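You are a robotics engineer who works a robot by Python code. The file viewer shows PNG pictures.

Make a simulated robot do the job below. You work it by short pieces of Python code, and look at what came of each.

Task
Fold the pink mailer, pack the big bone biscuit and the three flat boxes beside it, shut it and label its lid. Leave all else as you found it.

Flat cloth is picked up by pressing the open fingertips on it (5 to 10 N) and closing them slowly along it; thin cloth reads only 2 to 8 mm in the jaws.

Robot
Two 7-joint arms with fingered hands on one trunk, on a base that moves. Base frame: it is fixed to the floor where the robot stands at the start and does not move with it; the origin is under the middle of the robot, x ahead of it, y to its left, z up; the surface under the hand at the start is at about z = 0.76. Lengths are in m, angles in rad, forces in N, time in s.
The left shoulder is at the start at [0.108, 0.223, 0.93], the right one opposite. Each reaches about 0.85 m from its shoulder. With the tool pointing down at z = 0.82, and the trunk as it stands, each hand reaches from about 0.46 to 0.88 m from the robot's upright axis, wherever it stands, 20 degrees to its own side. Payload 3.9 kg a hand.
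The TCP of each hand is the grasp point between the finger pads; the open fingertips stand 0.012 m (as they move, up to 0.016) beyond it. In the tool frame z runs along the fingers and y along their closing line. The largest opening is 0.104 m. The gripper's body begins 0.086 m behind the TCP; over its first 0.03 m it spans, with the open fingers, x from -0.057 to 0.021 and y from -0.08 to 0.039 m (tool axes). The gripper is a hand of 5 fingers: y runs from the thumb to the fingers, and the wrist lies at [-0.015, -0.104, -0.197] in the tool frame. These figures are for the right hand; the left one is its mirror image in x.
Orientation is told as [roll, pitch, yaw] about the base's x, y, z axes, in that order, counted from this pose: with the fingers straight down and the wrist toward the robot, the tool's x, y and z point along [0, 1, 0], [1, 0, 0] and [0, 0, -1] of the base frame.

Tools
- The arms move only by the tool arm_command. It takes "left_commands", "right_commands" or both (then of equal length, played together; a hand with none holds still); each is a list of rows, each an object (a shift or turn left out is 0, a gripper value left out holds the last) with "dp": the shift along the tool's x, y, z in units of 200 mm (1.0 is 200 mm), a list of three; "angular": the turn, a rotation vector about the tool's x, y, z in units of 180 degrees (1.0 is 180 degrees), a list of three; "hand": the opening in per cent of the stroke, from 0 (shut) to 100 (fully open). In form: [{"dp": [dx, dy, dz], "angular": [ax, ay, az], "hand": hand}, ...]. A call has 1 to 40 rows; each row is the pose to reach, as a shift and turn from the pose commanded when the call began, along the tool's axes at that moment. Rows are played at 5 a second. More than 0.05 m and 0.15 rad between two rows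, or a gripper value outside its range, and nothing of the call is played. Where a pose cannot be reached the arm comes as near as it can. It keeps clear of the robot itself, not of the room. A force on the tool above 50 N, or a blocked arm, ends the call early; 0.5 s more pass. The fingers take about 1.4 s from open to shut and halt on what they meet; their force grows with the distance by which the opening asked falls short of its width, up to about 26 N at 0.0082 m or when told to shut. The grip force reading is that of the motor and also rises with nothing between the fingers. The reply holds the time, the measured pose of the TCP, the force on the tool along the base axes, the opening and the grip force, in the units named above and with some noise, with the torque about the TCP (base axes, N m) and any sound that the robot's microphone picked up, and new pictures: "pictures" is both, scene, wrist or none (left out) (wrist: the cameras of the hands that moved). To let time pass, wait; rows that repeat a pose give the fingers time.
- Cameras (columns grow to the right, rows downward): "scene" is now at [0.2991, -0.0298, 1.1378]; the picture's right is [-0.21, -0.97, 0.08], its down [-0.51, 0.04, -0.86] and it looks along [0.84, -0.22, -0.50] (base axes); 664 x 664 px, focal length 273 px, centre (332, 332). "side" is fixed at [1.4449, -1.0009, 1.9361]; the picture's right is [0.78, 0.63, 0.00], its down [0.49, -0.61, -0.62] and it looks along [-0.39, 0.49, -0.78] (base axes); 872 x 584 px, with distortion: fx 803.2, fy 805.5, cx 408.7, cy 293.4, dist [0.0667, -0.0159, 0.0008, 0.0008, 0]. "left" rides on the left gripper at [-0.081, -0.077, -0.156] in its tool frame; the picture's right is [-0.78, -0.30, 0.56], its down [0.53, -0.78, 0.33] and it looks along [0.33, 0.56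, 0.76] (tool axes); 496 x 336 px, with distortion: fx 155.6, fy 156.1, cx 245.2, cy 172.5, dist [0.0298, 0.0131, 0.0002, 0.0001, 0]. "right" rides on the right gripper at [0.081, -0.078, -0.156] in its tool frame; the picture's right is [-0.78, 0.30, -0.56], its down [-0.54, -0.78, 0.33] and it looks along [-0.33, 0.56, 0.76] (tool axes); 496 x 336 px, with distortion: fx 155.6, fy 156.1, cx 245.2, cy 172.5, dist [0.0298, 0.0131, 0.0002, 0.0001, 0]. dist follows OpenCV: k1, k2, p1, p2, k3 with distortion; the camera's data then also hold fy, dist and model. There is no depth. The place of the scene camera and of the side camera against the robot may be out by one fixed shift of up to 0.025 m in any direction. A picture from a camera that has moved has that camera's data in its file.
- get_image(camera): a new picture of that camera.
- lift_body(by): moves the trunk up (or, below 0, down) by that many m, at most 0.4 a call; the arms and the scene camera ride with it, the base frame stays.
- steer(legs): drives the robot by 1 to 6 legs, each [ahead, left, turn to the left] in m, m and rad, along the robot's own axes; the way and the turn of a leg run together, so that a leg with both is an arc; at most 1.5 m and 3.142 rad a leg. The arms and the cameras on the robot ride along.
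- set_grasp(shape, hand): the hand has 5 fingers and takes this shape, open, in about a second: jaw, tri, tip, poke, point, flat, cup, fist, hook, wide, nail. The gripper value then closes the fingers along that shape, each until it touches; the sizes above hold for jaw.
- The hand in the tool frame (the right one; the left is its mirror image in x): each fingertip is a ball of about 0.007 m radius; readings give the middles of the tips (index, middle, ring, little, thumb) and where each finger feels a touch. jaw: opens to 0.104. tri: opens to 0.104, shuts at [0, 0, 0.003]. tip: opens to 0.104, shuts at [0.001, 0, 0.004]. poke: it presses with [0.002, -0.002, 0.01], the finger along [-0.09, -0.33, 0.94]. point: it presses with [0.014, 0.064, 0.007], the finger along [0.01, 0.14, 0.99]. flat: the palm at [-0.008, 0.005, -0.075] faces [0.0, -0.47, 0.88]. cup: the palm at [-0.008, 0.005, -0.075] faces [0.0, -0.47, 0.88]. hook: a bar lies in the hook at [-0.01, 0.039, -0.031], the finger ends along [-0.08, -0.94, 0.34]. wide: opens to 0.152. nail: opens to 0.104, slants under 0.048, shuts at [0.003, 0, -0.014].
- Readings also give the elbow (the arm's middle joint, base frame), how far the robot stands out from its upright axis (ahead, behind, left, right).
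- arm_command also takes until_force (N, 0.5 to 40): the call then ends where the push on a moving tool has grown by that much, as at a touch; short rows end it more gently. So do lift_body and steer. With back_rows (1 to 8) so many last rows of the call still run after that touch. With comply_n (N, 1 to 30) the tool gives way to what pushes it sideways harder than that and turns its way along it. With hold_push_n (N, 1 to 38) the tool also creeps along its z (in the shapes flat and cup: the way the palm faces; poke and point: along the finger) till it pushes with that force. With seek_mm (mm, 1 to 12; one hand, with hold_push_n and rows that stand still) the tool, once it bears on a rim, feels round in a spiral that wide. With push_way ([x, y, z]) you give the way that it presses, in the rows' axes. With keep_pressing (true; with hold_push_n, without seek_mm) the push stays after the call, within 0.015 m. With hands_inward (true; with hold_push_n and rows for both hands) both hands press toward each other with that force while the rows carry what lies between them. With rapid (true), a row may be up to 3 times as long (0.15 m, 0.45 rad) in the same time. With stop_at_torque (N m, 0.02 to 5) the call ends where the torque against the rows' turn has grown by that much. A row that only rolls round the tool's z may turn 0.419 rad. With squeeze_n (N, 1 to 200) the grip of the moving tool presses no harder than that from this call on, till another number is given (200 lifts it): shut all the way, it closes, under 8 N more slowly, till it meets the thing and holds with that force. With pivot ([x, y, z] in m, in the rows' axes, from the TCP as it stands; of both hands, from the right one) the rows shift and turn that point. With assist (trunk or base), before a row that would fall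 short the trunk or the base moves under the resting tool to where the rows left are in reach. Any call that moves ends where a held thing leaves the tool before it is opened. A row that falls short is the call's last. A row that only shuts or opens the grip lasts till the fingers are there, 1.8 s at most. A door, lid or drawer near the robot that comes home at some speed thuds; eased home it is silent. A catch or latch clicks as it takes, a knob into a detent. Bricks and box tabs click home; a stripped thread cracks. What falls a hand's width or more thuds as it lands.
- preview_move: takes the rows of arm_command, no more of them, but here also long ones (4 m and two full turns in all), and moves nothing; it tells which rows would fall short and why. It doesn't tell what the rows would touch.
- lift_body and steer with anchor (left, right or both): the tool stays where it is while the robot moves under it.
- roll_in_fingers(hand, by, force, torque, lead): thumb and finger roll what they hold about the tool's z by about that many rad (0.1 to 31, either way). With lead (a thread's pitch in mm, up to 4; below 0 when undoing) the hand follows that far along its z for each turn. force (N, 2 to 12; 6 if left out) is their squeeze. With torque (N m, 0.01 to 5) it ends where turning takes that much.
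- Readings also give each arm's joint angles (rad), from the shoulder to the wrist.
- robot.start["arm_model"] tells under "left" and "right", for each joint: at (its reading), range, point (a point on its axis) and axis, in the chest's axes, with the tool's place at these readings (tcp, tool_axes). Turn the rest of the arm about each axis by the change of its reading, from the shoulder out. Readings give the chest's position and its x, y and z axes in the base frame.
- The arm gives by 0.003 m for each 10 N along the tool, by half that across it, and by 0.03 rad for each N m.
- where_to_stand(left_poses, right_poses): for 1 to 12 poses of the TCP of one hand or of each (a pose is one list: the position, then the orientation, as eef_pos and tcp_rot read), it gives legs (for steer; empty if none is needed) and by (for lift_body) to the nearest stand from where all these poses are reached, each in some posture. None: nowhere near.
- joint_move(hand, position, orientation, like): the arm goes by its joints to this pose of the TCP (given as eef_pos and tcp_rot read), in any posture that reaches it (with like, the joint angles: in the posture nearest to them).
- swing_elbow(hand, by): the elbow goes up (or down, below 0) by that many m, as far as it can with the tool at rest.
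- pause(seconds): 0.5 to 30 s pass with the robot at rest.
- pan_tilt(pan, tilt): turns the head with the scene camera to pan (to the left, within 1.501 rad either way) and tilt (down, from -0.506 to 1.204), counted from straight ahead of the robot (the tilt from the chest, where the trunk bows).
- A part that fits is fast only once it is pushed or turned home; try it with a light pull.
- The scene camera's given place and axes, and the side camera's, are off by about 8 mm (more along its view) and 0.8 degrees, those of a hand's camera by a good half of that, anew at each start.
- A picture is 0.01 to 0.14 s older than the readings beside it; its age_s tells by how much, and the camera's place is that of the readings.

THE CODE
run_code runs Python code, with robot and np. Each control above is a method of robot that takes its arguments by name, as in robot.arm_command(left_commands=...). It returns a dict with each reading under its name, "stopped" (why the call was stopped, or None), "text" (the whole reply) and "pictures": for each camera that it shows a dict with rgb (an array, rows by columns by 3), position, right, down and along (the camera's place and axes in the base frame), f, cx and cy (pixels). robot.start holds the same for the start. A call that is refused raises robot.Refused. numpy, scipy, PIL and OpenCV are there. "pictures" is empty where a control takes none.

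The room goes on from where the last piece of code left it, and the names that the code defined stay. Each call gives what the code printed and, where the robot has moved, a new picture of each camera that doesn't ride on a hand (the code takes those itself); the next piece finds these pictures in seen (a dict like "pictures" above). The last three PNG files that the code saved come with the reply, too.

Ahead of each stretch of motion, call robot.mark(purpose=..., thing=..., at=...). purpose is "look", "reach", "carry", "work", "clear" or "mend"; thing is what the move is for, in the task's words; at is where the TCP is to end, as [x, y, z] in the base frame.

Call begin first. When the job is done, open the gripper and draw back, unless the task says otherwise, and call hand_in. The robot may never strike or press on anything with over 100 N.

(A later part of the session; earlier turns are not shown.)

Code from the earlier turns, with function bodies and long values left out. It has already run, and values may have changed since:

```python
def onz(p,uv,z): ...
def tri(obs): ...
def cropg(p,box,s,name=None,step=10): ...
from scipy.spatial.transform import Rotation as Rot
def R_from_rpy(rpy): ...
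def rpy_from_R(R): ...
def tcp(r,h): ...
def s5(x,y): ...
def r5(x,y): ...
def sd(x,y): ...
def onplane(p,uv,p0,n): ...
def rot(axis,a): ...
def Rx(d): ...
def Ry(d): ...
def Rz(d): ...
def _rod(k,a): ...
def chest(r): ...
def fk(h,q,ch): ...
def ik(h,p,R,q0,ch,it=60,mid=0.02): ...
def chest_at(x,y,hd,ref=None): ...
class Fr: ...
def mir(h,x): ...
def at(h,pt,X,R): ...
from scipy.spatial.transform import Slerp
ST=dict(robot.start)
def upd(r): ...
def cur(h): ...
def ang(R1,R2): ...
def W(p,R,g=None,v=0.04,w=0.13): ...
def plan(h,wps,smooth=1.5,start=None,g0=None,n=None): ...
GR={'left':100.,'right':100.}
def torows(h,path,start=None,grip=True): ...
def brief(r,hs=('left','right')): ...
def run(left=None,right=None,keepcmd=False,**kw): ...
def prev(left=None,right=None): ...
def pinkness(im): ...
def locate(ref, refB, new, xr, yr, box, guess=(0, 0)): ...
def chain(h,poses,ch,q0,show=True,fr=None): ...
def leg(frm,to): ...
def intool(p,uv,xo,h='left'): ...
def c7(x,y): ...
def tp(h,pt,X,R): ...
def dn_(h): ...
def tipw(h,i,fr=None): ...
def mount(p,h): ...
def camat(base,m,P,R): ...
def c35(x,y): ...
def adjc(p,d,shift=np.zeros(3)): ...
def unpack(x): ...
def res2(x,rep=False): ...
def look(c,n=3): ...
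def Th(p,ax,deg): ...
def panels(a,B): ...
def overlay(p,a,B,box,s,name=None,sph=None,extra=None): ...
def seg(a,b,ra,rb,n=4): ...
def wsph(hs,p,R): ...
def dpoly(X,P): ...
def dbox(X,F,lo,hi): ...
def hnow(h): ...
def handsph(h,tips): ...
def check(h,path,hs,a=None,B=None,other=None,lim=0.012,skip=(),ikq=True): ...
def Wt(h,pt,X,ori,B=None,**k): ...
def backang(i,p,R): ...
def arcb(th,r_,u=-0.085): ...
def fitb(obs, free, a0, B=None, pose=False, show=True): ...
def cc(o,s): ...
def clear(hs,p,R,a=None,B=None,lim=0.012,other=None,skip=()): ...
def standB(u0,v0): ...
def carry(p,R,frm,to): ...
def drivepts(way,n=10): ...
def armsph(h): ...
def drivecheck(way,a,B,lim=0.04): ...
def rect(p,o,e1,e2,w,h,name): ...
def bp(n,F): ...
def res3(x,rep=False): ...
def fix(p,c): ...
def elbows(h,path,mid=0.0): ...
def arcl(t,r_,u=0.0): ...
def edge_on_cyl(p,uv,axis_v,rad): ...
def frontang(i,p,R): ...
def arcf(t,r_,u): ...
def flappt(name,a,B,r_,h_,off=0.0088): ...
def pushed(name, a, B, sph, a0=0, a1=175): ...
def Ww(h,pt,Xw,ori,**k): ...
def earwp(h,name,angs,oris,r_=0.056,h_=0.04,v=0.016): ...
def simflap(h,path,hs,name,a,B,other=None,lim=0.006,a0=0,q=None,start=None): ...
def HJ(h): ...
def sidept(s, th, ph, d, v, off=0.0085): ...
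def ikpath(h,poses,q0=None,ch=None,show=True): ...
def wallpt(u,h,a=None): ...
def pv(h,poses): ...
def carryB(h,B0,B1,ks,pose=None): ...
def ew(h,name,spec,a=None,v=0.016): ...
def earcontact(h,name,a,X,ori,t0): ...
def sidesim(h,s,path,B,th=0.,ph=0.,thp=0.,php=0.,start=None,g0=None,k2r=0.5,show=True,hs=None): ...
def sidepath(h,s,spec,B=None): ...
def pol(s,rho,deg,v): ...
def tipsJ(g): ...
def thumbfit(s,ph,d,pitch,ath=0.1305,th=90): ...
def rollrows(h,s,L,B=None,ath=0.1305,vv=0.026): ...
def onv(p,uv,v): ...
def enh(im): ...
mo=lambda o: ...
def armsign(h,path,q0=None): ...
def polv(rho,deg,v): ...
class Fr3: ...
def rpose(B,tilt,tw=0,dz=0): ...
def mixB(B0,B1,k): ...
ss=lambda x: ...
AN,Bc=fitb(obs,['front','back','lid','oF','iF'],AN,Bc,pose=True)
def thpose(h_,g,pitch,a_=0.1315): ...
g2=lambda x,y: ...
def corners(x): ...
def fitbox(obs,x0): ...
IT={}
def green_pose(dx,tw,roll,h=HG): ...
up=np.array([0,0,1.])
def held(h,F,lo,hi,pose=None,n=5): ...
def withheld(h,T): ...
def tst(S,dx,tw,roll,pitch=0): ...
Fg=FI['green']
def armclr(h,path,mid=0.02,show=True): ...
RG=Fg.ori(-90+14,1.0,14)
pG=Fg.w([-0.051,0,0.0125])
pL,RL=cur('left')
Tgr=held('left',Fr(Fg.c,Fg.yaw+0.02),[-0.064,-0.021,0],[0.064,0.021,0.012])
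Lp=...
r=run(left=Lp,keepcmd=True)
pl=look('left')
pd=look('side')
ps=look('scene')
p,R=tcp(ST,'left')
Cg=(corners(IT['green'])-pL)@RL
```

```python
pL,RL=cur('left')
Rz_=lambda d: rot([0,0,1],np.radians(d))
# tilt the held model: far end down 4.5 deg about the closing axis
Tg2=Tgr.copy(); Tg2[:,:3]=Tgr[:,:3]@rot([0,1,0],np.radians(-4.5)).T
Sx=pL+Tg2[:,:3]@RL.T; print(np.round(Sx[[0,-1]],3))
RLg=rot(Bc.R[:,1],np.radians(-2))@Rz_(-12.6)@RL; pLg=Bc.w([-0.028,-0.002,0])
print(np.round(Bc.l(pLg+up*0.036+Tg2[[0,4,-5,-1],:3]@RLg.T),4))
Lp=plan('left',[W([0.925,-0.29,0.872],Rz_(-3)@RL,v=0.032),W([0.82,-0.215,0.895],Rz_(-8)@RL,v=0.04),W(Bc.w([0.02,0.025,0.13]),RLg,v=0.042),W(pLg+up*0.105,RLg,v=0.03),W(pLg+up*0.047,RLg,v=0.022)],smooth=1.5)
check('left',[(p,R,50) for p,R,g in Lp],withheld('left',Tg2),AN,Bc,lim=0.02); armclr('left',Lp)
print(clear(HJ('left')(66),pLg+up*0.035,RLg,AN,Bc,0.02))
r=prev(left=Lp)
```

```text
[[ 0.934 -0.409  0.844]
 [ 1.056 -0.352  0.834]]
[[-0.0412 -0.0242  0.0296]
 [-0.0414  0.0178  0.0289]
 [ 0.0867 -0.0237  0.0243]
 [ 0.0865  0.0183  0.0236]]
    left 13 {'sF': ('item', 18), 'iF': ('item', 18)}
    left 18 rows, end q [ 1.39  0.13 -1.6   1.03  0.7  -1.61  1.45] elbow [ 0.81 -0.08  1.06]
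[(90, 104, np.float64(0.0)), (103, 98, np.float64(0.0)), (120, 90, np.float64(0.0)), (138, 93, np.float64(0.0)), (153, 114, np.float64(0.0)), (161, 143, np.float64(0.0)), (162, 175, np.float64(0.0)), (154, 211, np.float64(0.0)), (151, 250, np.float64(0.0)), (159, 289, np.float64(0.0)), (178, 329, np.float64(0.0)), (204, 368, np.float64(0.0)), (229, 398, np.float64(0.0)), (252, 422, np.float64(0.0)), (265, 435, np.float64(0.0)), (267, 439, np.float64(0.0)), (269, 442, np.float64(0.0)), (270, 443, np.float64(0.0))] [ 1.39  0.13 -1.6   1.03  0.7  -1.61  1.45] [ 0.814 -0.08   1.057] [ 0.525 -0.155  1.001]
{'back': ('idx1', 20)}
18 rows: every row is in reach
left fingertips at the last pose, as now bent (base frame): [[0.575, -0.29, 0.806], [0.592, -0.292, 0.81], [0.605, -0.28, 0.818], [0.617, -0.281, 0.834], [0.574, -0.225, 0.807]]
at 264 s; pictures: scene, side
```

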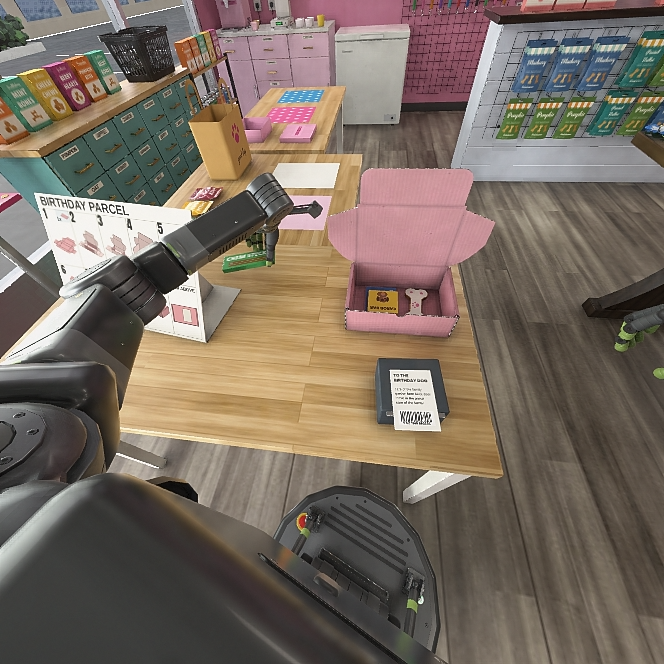

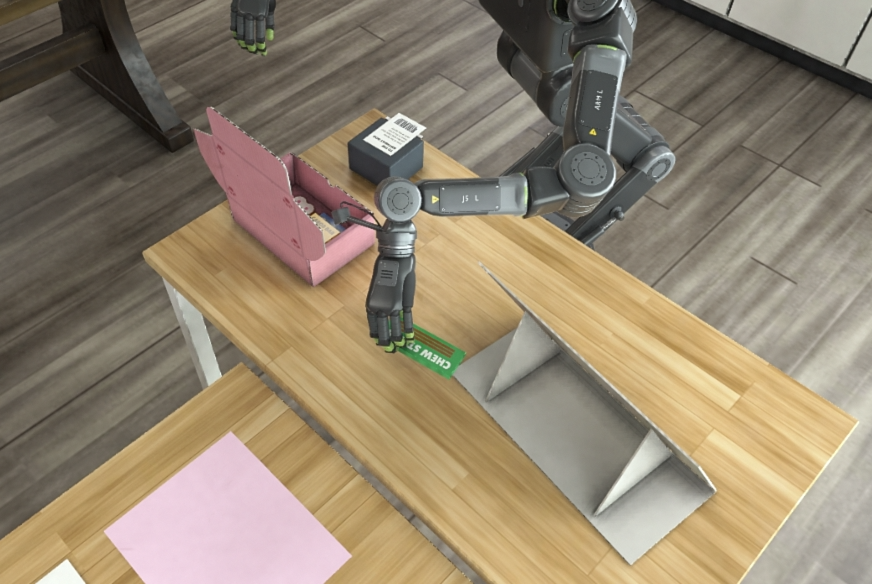

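```python
r=run(left=Lp,keepcmd=True)
if r['stopped'] is None:
    r=run(left=[(pLg+up*h,RLg,0.) for h in (0.043,0.039,0.0355)],keepcmd=True,until_force=4)
pl=look('left'); ps=look('scene'); pd=look('side'); overlay(ps,AN,Bc,(310,150,520,350),5,'c.png'); overlay(pl,AN,Bc,(120,60,400,320),3.5,'a.png')
```

```text
t 268.9 stopped: None
  left [ 0.577  -0.2597  0.8099] [ 0.276 -0.03  -1.455] F [0.3, 0.0, 1.0] M [-0.09, -0.04, 0.02] gap 0.0334 13.9 q [ 1.35  0.15 -1.5   1.06  0.61 -1.65  1.43]
  | left_touch: [[-0.0027, 0.03, 0.0125], -, -, -, [0.0001, -0.0239, 0.0031]]
  | left joints allow a turn about the tool's z of: [2.094, -0.524]
t 270.1 stopped: stopped in row 3 (left hand): the force on the tool changed by as much as was asked; the commanded pose now lies on the row's line, as far along as the tool got
  left [ 0.5774 -0.2586  0.8065] [ 0.278 -0.027 -1.453] F [0.2, -0.1, 1.0] M [-0.02, 0.01, 0.01] gap 0.0196 14.1 q [ 1.34  0.15 -1.5   1.05  0.61 -1.65  1.42]
  | left_touch: [[-0.0067, 0.0042, 0.0041], -, -, -, -]
  | left joints allow a turn about the tool's z of: [1.92, -0.524]
  | stopped in row 3 (left hand): the force on the tool changed by as much as was asked; the commanded pose now lies on the row's line, as far along as the tool got
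at 270 s; pictures: scene, side, c.png, a.png
```

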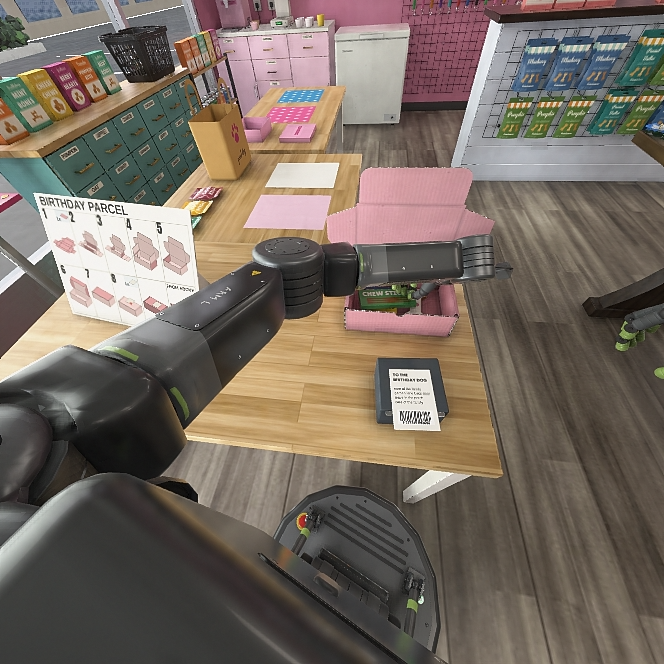

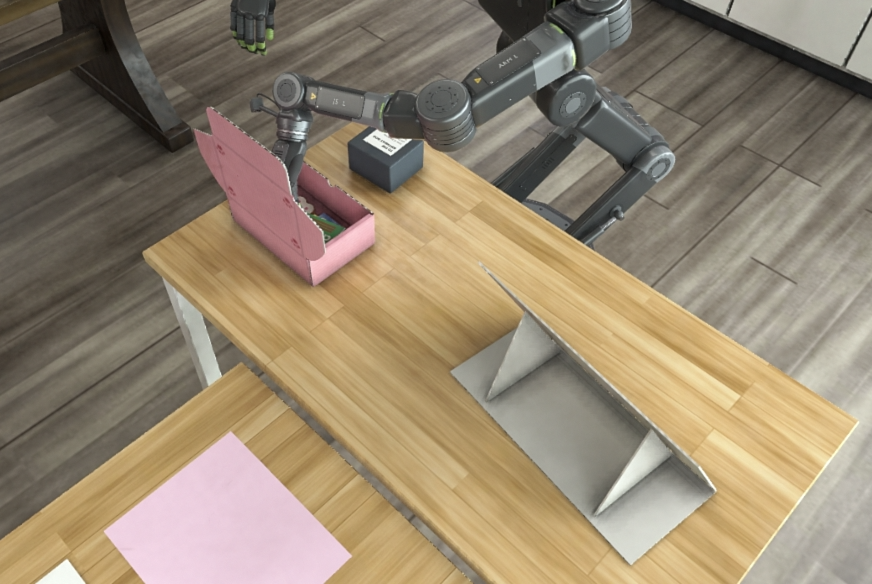

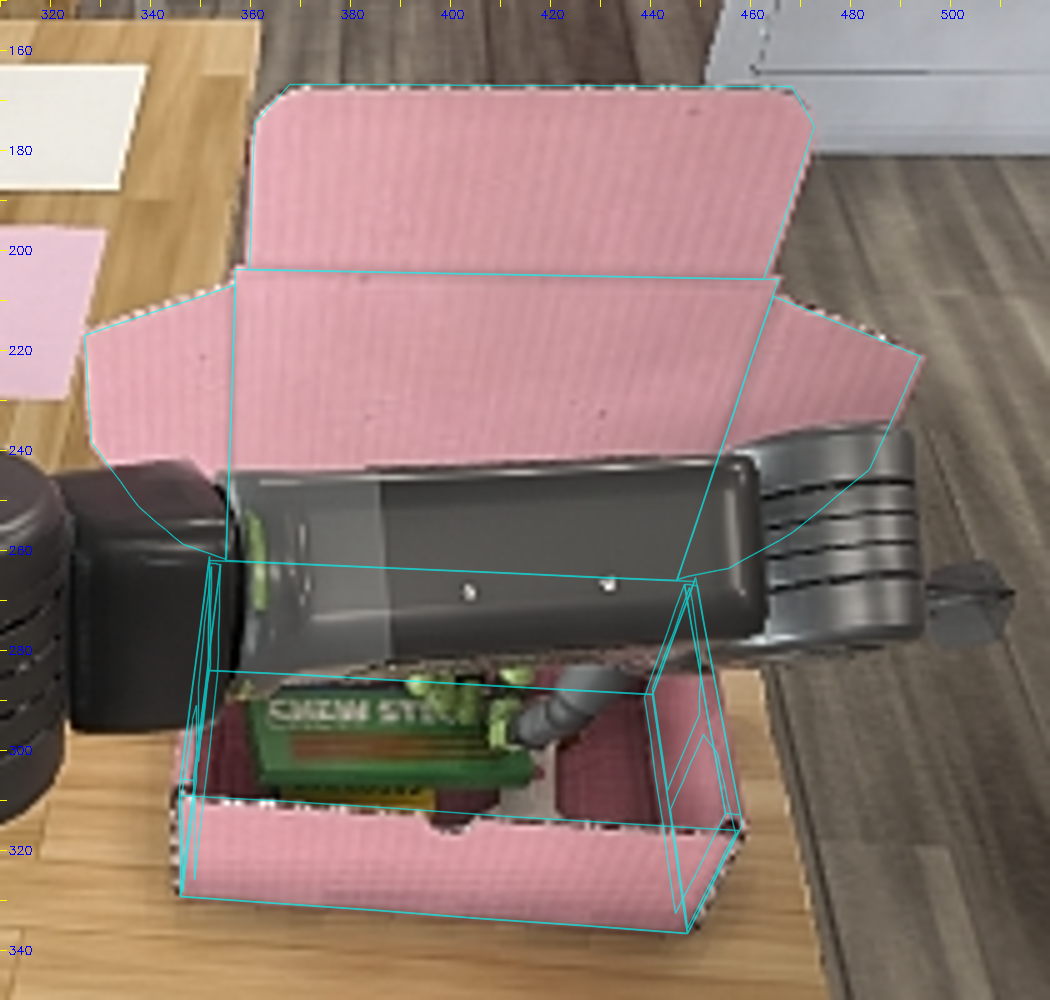

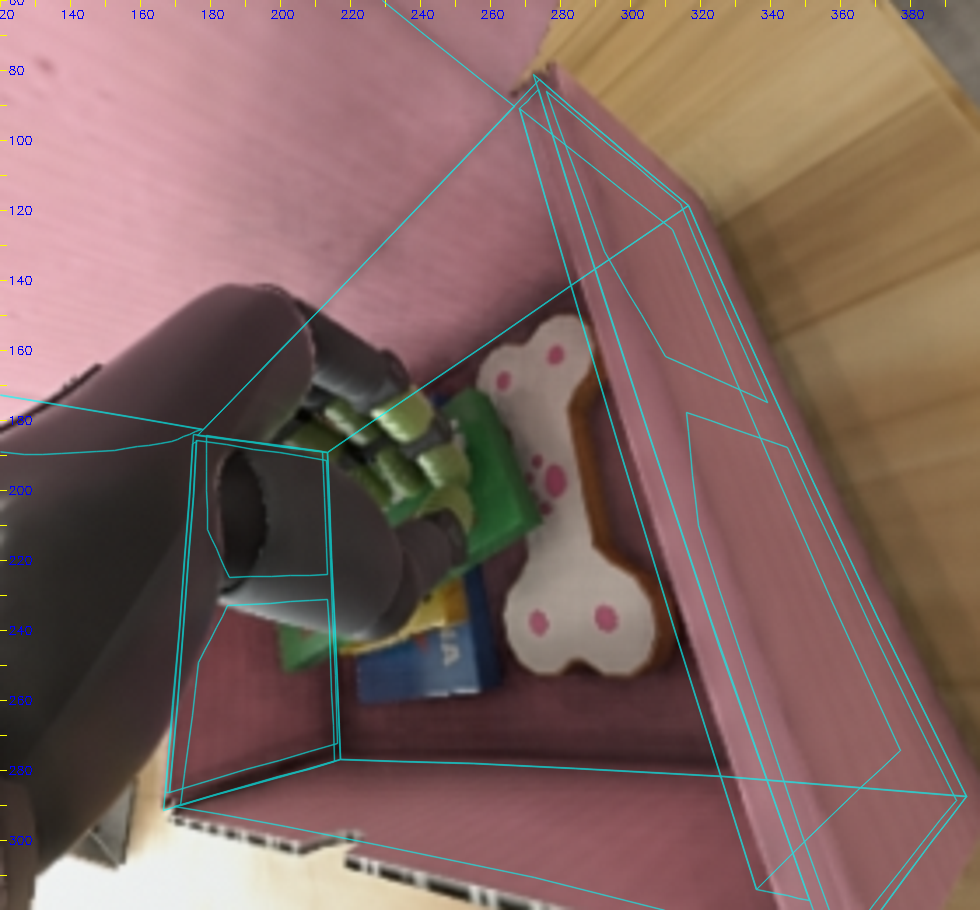

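```python
P_=panels(AN,Bc); print(np.round(Bc.l(P_['lid']),4)); print(np.round(Bc.l(P_['tuck']),4)); print(np.round(Bc.l(P_['front']),4)); print(np.round(Bc.l(P_['sF']),4),np.round(Bc.l(P_['iF']),4))
H0=Bc.l(P_['lid'])[0][1:]; LL=0.154
dr=lambda a: np.array([np.sin(np.radians(a)),np.cos(np.radians(a))]); nr=lambda a: np.array([-np.cos(np.radians(a)),np.sin(np.radians(a))])
def tuckX(th,ph,rho,off,u): return np.r_[u,H0+LL*dr(th)+rho*dr(th+ph)+off*nr(th+ph)]
def lidX(th,s,off,u): return np.r_[u,H0+s*dr(th)+off*nr(th)]
PM=np.array([0,-0.001,0.0035]); UT=-0.008
def pinchW(th,ph,pitch,g=None,rho=0.058,off=0,**k):
    R=Bc.ori(-90,pitch); return W(*at('left',PM,Bc.w(tuckX(th,ph,rho,off,UT)),R),g,**k)
def tipW(th,ph,rho,pitch,g,off=0.0085,**k):
    R=Bc.ori(-90,pitch); t=tipsJ(g)[1].copy(); t[0]=0; return W(*at('left',t,Bc.w(tuckX(th,ph,rho,off,UT)),R),g,**k)
pL,RL=cur('left'); GR['left']=0.
th0=AN['lid']
w0=pinchW(th0,0,12,40,rho=0.058,v=0.018); wa=pinchW(th0,0,14,45,rho=0.095,off=-0.004,v=0.035); wb=pinchW(th0,0,16,45,rho=0.085,off=-0.07,v=0.045)
Lp=plan('left',[W(pL+up*0.03,RL,v=0.025),W(pL+up*0.11+[0,0.015,0],Bc.ori(-84,5,9),20,v=0.045),wb,wa],smooth=1.5)
check('left',Lp,HJ('left'),AN,Bc,lim=0.012); r=prev(left=Lp)
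FOLD=[pinchW(2,15,27,0,v=0.02),pinchW(5,30,39,0,v=0.02),pinchW(7,46,49,0,v=0.02),pinchW(7,60,54,0,v=0.02)]
ikpath('left',[(w['p'],w['R']) for w in [wa,w0]+FOLD+[tipW(7,90,0.055,55,30),tipW(7,120,0.052,55,30)]])
```

```text
[[-0.113  -0.0805  0.0773]
 [-0.112  -0.0851  0.2312]
 [ 0.112  -0.0851  0.2312]
 [ 0.113  -0.0805  0.0773]]
[[-0.106  -0.0851  0.2312]
 [-0.106  -0.0868  0.2902]
 [-0.093  -0.0873  0.3042]
 [ 0.093  -0.0873  0.3042]
 [ 0.106  -0.0868  0.2902]
 [ 0.106  -0.0851  0.2312]]
[[-0.1215  0.0807 -0.001 ]
 [ 0.1215  0.0807 -0.001 ]
 [ 0.1215  0.0807  0.0753]
 [-0.1215  0.0807  0.0753]]
[[ 0.1215 -0.075   0.0795]
 [ 0.1155 -0.075   0.0795]
 [ 0.1155  0.075   0.0795]
 [ 0.1215  0.075   0.0795]] [[ 0.1155 -0.075   0.0795]
 [ 0.1155 -0.073   0.0035]
 [ 0.1155  0.073   0.0035]
 [ 0.1155  0.075   0.0795]]
    left 11 rows, end q [ 1.8   0.42 -1.44  1.26  0.83 -1.46  1.17] elbow [ 0.9  -0.11  1.19]
11 rows: every row is in reach
left fingertips at the last pose, as now bent (base frame): [[0.579, -0.349, 1.091], [0.597, -0.35, 1.091], [0.614, -0.351, 1.094], [0.629, -0.353, 1.107], [0.587, -0.344, 1.091]]
   e 0.000 an 0.00 [ 1.72  0.41 -1.3   1.26  0.73 -1.51  1.11] margin 0.49 j5 elb [ 0.89 -0.11  1.17] wr [ 0.62 -0.2   1.26]
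   e 0.000 an 0.00 [ 1.67  0.41 -1.32  1.26  0.73 -1.47  1.13] margin 0.53 j5 elb [ 0.9  -0.11  1.15] wr [ 0.62 -0.21  1.23]
   e 0.000 an 0.00 [ 1.63  0.5  -1.42  1.6   0.46 -1.53  1.38] margin 0.48 j5 elb [ 0.92 -0.11  1.14] wr [ 0.63 -0.14  1.18]
   e 0.000 an 0.00 [ 1.59  0.53 -1.51  1.78  0.2  -1.62  1.54] margin 0.39 j5 elb [ 0.93 -0.11  1.12] wr [ 0.63 -0.09  1.13]
   e 0.000 an 0.00 [ 1.52  0.53 -1.6   1.86 -0.04 -1.7   1.64] margin 0.31 j5 elb [ 0.93 -0.11  1.1 ] wr [ 0.63 -0.06  1.08]
   e 0.000 an 0.00 [ 1.46  0.52 -1.63  1.88 -0.19 -1.73  1.66] margin 0.27 j5 elb [ 0.93 -0.11  1.08] wr [ 0.64 -0.05  1.05]
   e 0.000 an 0.00 [ 1.36  0.5  -1.65  1.88 -0.31 -1.77  1.7 ] margin 0.24 j5 elb [ 0.93 -0.1   1.05] wr [ 0.64 -0.03  1.01]
   e 0.000 an 0.00 [ 1.29  0.49 -1.63  1.81 -0.38 -1.72  1.71] margin 0.29 j5 elb [ 0.93 -0.1   1.03] wr [ 0.64 -0.04  0.98]
at 273 s; pictures: scene, side
```

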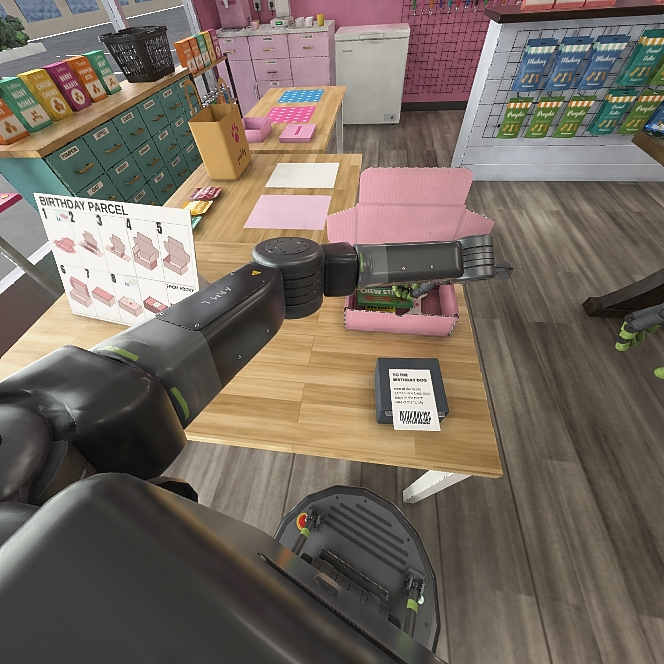

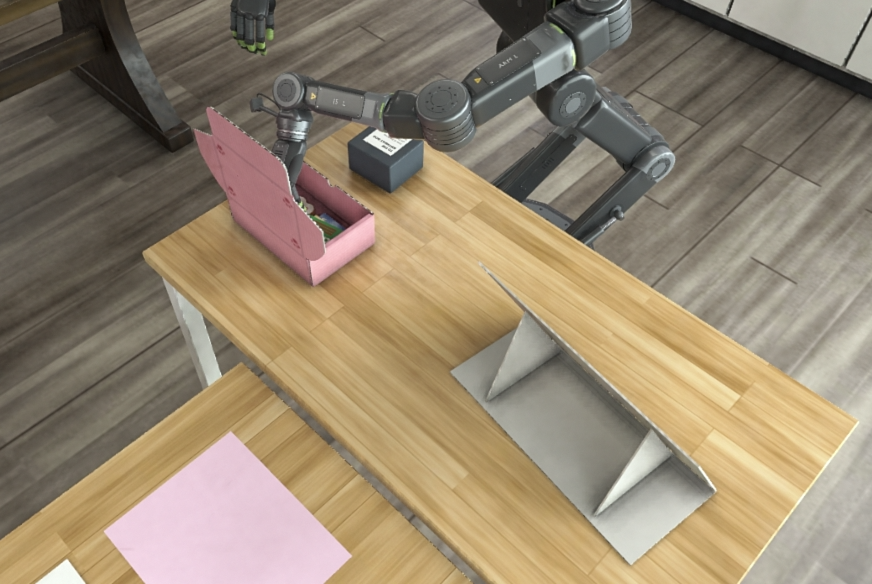

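```python
robot.mark(purpose='clear',thing='green flat box',at=Lp[5][0].tolist())
r=run(left=Lp[:6],keepcmd=True); Lrest=Lp[6:]
pl=look('left'); ps=look('scene'); pd=look('side'); overlay(ps,AN,Bc,(310,150,520,350),5,'c.png'); overlay(pl,AN,Bc,(120,60,400,320),3.5,'a.png'); overlay(pd,AN,Bc,(170,90,430,310),4,'b.png')
```

```text
t 275.0 stopped: None
  left [ 0.5837 -0.261   0.9993] [ 0.085 -0.174 -1.642] F [0.3, 0.3, -0.6] M [0.01, 0.02, -0.01] gap 0.0311 0.1 q [ 1.57  0.4  -1.35  1.54  0.66 -1.74  1.35]
  | left joints allow a turn about the tool's z of: [2.443, -1.571]
at 275 s; pictures: scene, side, c.png, a.png, b.png
```

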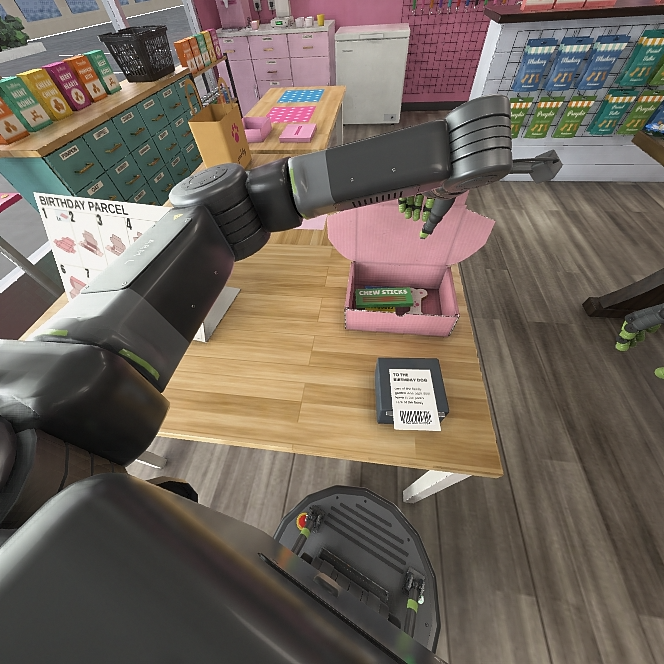

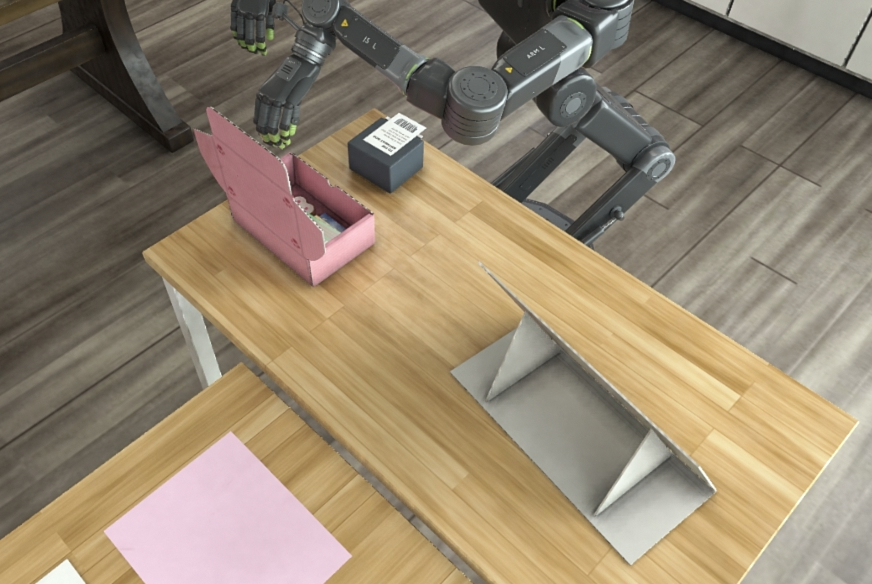

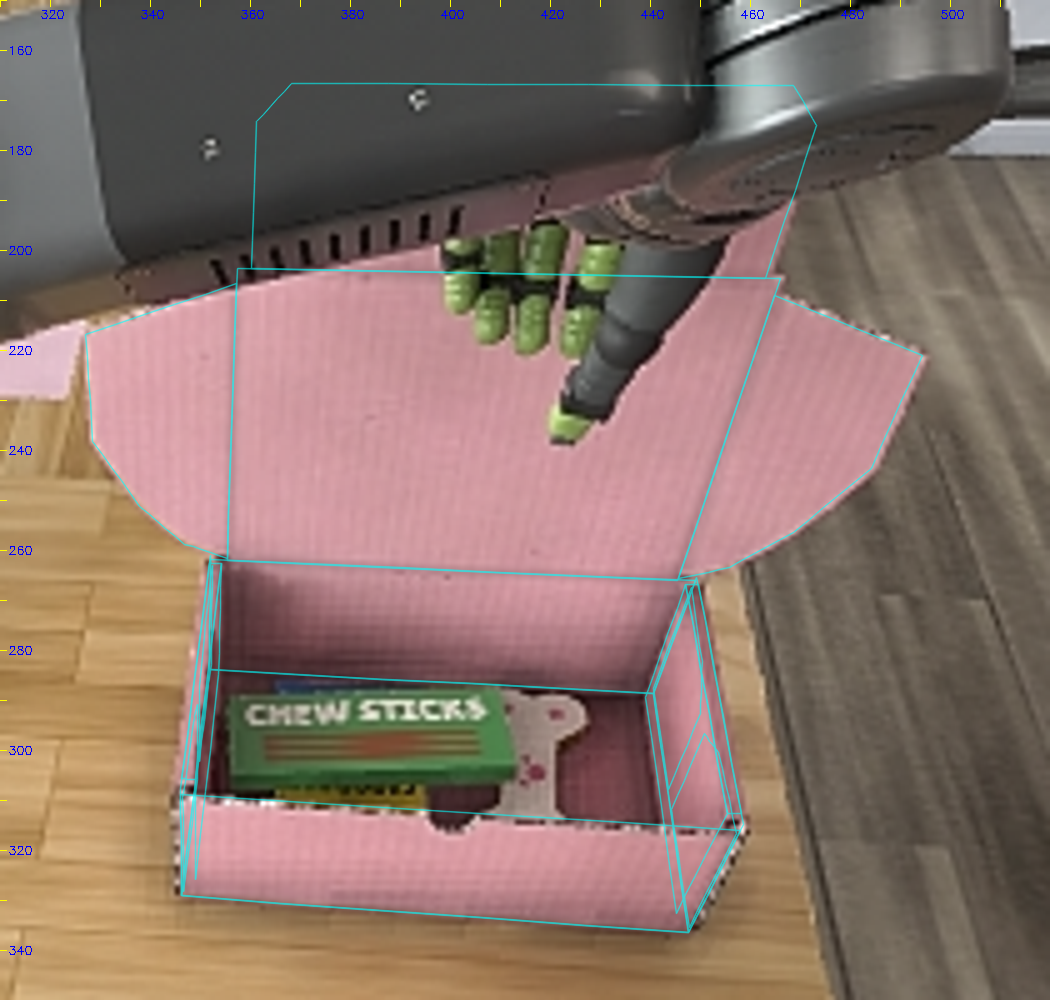

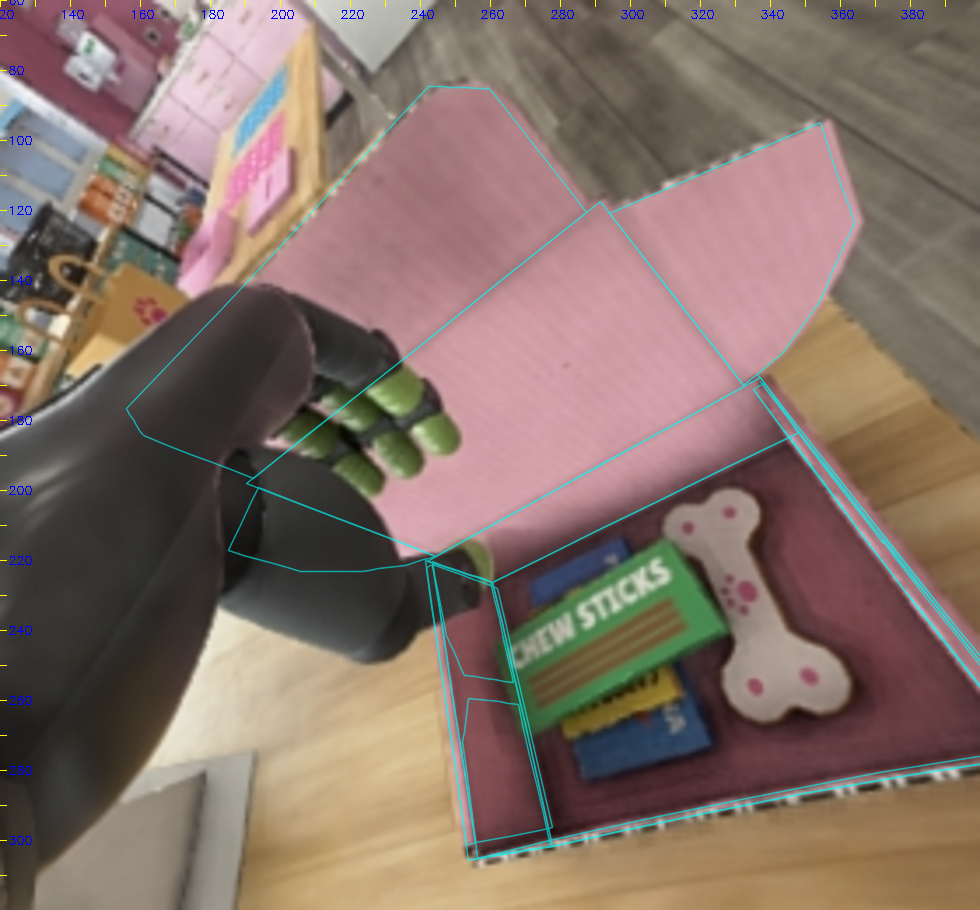

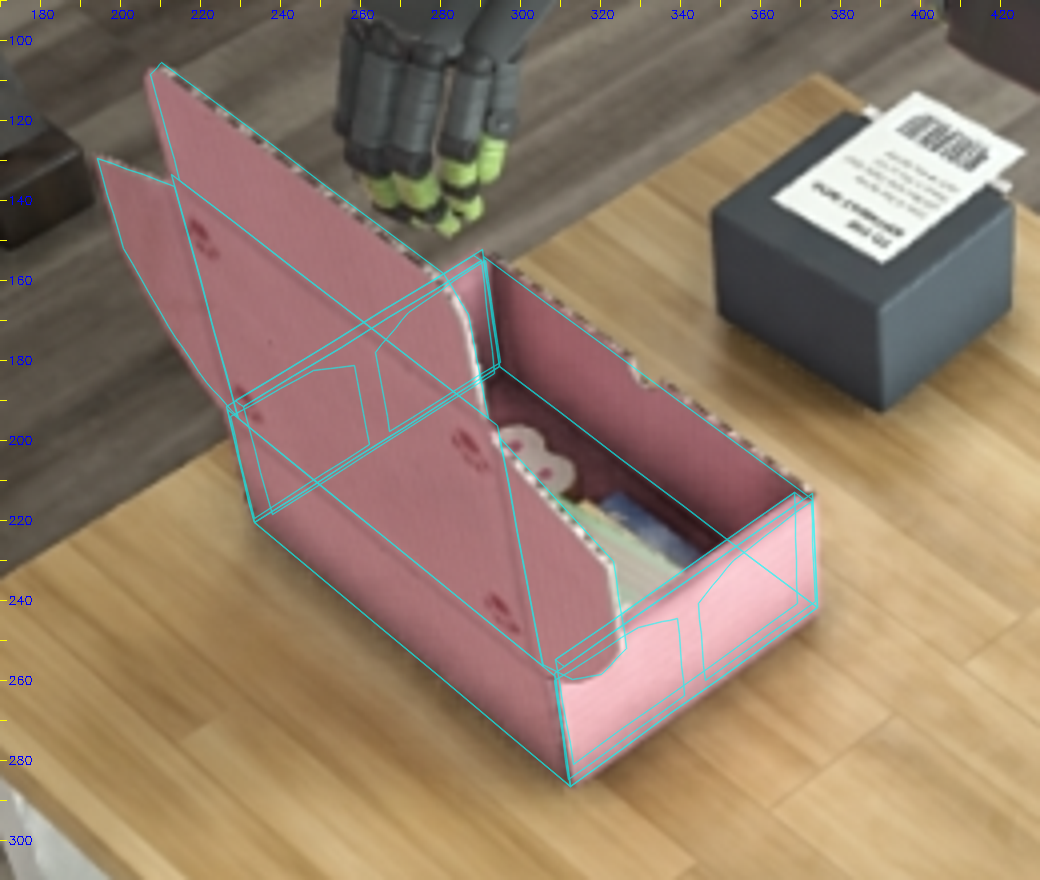

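```python
cropg(ps,(345,275,435,325),11,'a.png',5); cropg(pl,(245,195,345,295),10,'b.png',5)
c=cc((310,150),5); c2=cc((120,60),3.5)
for a_,b_ in (((502,686),(668,541)),((515,766),(728,628)),((229,772),(532,722))):
    X=tri([(ps,c(*a_)),(pl,c2(*b_))]); print(np.round(Bc.l(X[0]),4),np.round(X[1],4))
print([np.round(Bc.l(onz(ps,c(*x),0.7629+0.034)),4) for x in ((232,697),(502,686),(229,772),(515,766))])
```

```text
[-0.0318 -0.0367  0.0403] [0.0001 0.0001]
[-0.0379  0.0133  0.0341] [0.0009 0.0009]
[0.1013 0.0222 0.0248] [0.0024 0.0024]
[array([[ 0.1049, -0.0244,  0.0339]]), array([[-0.0333, -0.0433,  0.0339]]), array([[0.1025, 0.0281, 0.0339]]), array([[-0.0373,  0.0124,  0.0339]])]
at 275 s; pictures: a.png, b.png
```

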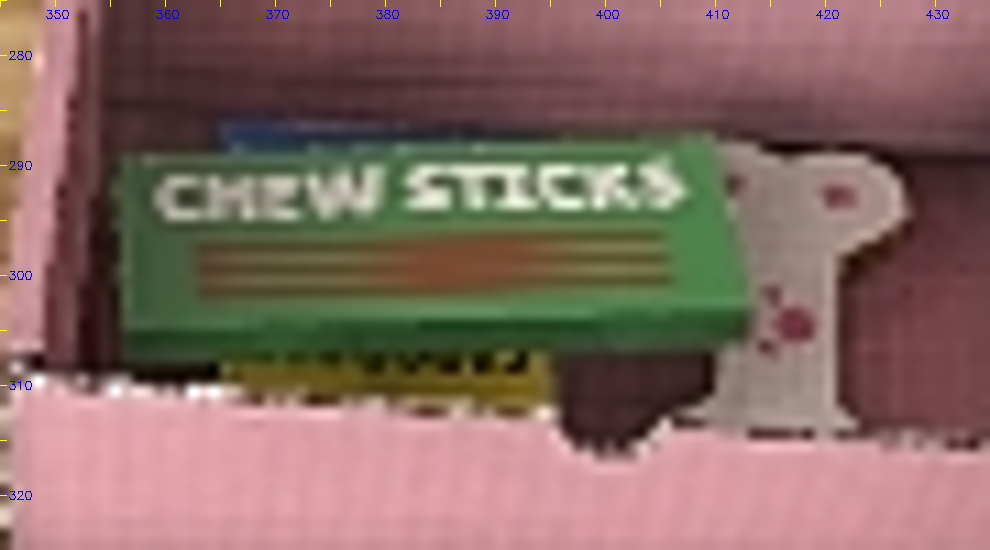

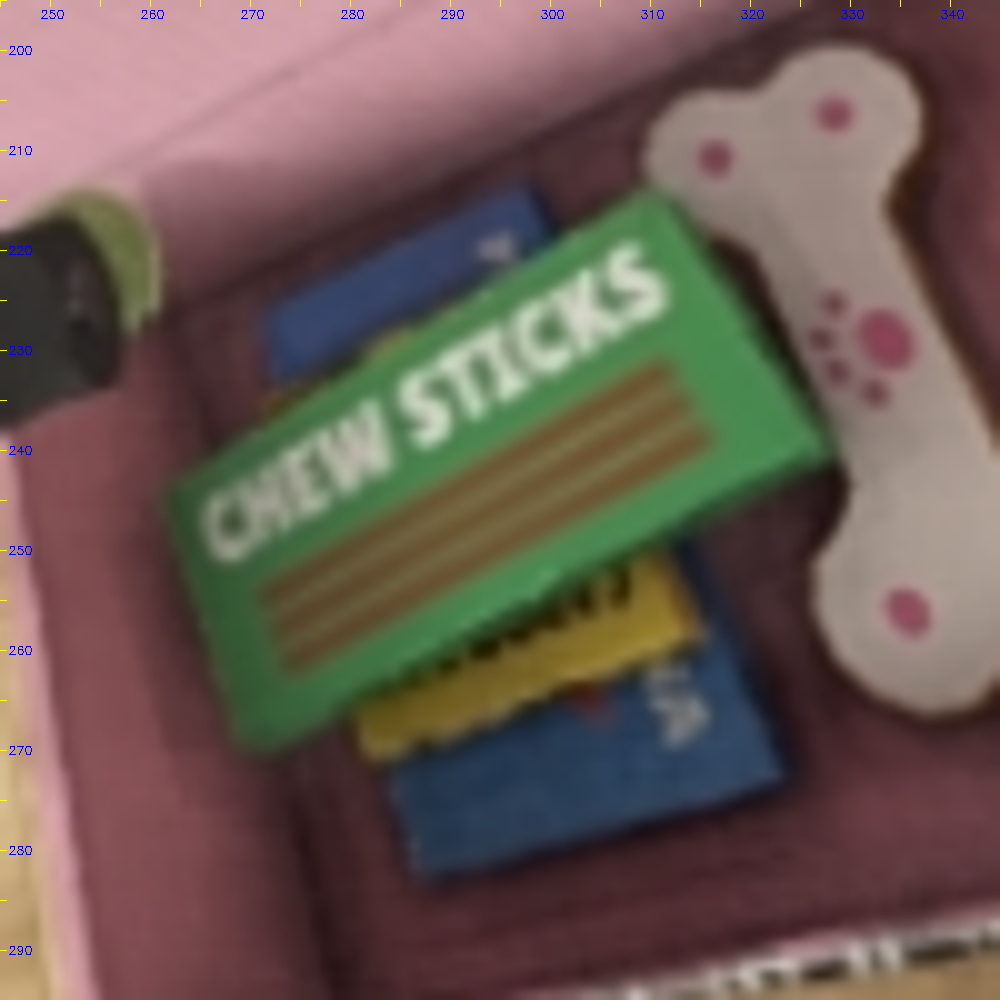

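```python
w0=pinchW(th0,0,12,28,rho=0.058,v=0.018)
Lp=plan('left',[wb,wa,w0],smooth=1.5)
check('left',Lp,HJ('left'),AN,Bc,lim=0.008); r=prev(left=Lp)
```

```text
left 8 rows, end q [ 1.71  0.42 -1.4   1.26  0.78 -1.45  1.16] elbow [ 0.9  -0.11  1.16]
8 rows: every row is in reach
left fingertips at the last pose, as now bent (base frame): [[0.577, -0.37, 1.057], [0.594, -0.373, 1.058], [0.611, -0.374, 1.061], [0.625, -0.374, 1.073], [0.588, -0.326, 1.049]]
at 275 s; pictures: scene, side
```

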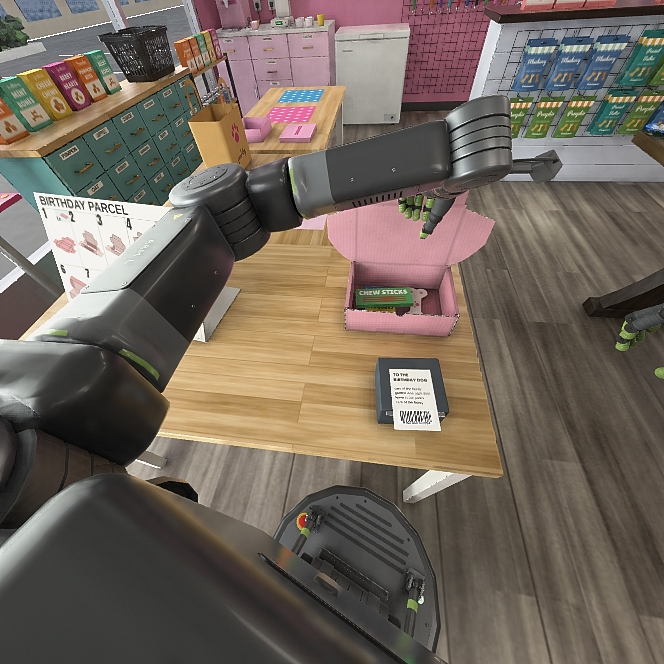

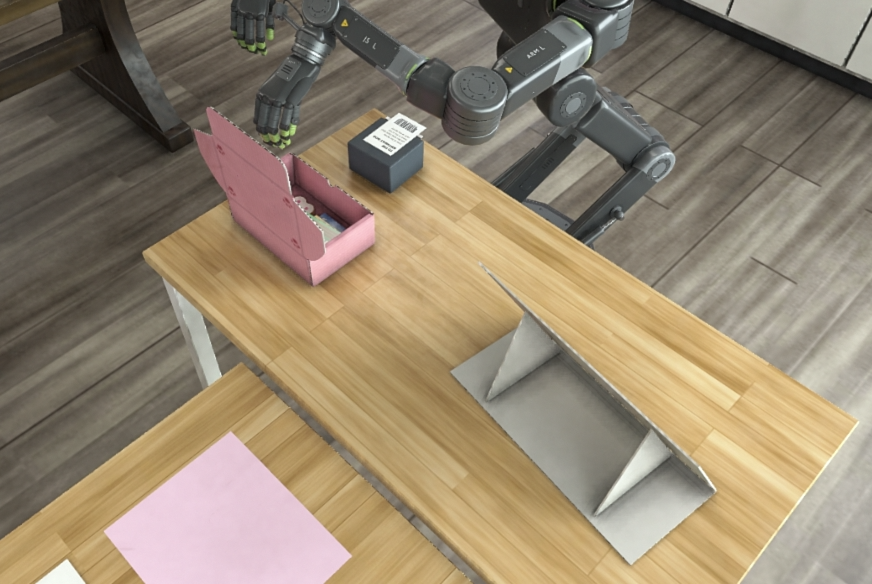

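```python
def dense(h,path,k=4,start=None):
    p0,R0=start or cur(h); g0=GR[h]; out=[]
    for p,R,g in path:
        S_=Slerp([0,1],Rot.from_matrix([R0,R]))
        for t in np.arange(1,k+1)/k: out.append((p0+(p-p0)*t,S_(t).as_matrix(),g0+(g-g0)*t))
        p0,R0,g0=p,R,g
    return out
def minclr(h,path,hs,a,B,skip=()):
    best={}
    for i,(p,R,g) in enumerate(dense(h,path)):
        for k,v in clear(hs(g) if callable(hs) else hs,p,R,a,B,0.03,None,skip).items():
            if k not in best or v[1]<best[k][1]: best[k]=(v[0],v[1],i//4)
    print(h,best); return min([v[1] for v in best.values()]+[99])
if minclr('left',Lp,HJ('left'),AN,Bc)>=4:
    robot.mark(purpose='reach',thing='tuck flap of the pink mailer',at=Lp[-1][0].tolist())
    r=run(left=Lp+[(Lp[-1][0],Lp[-1][1],0.)],keepcmd=True,squeeze_n=14); print(r['left_fingertips'])
    pl=look('left'); pd=look('side'); overlay(pl,AN,Bc,(120,60,400,320),3.5,'a.png'); overlay(pd,AN,Bc,(170,60,430,310),4,'b.png')
```

```text
left {'tuck': ('th3', 12, 7)}
t 279.5 stopped: None
  left [ 0.5867 -0.348   1.0593] [ 0.005 -0.208 -1.69 ] F [1.0, 0.5, -0.4] M [0.05, -0.06, -0.05] gap 0.0014 13.3 q [ 1.64  0.4  -1.26  1.26  0.69 -1.5   1.09]
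  | left_touch: [[-0.007, 0.0003, 0.0015], [0.0114, -0.0011, 0.0023], [0.027, -0.0013, -0.0007], [0.0433, 0.0001, -0.0073], [0.0, -0.0035, 0.0025]]
  | left joints allow a turn about the tool's z of: [1.745, -1.047]
[[-0.0055, 0.0039, 0.0027], [0.0105, 0.0037, 0.0037], [0.0265, 0.004, 0.001], [0.043, 0.0019, -0.0122], [-0.0008, -0.0092, 0.0015]]
at 279 s; pictures: scene, side, a.png, b.png
```

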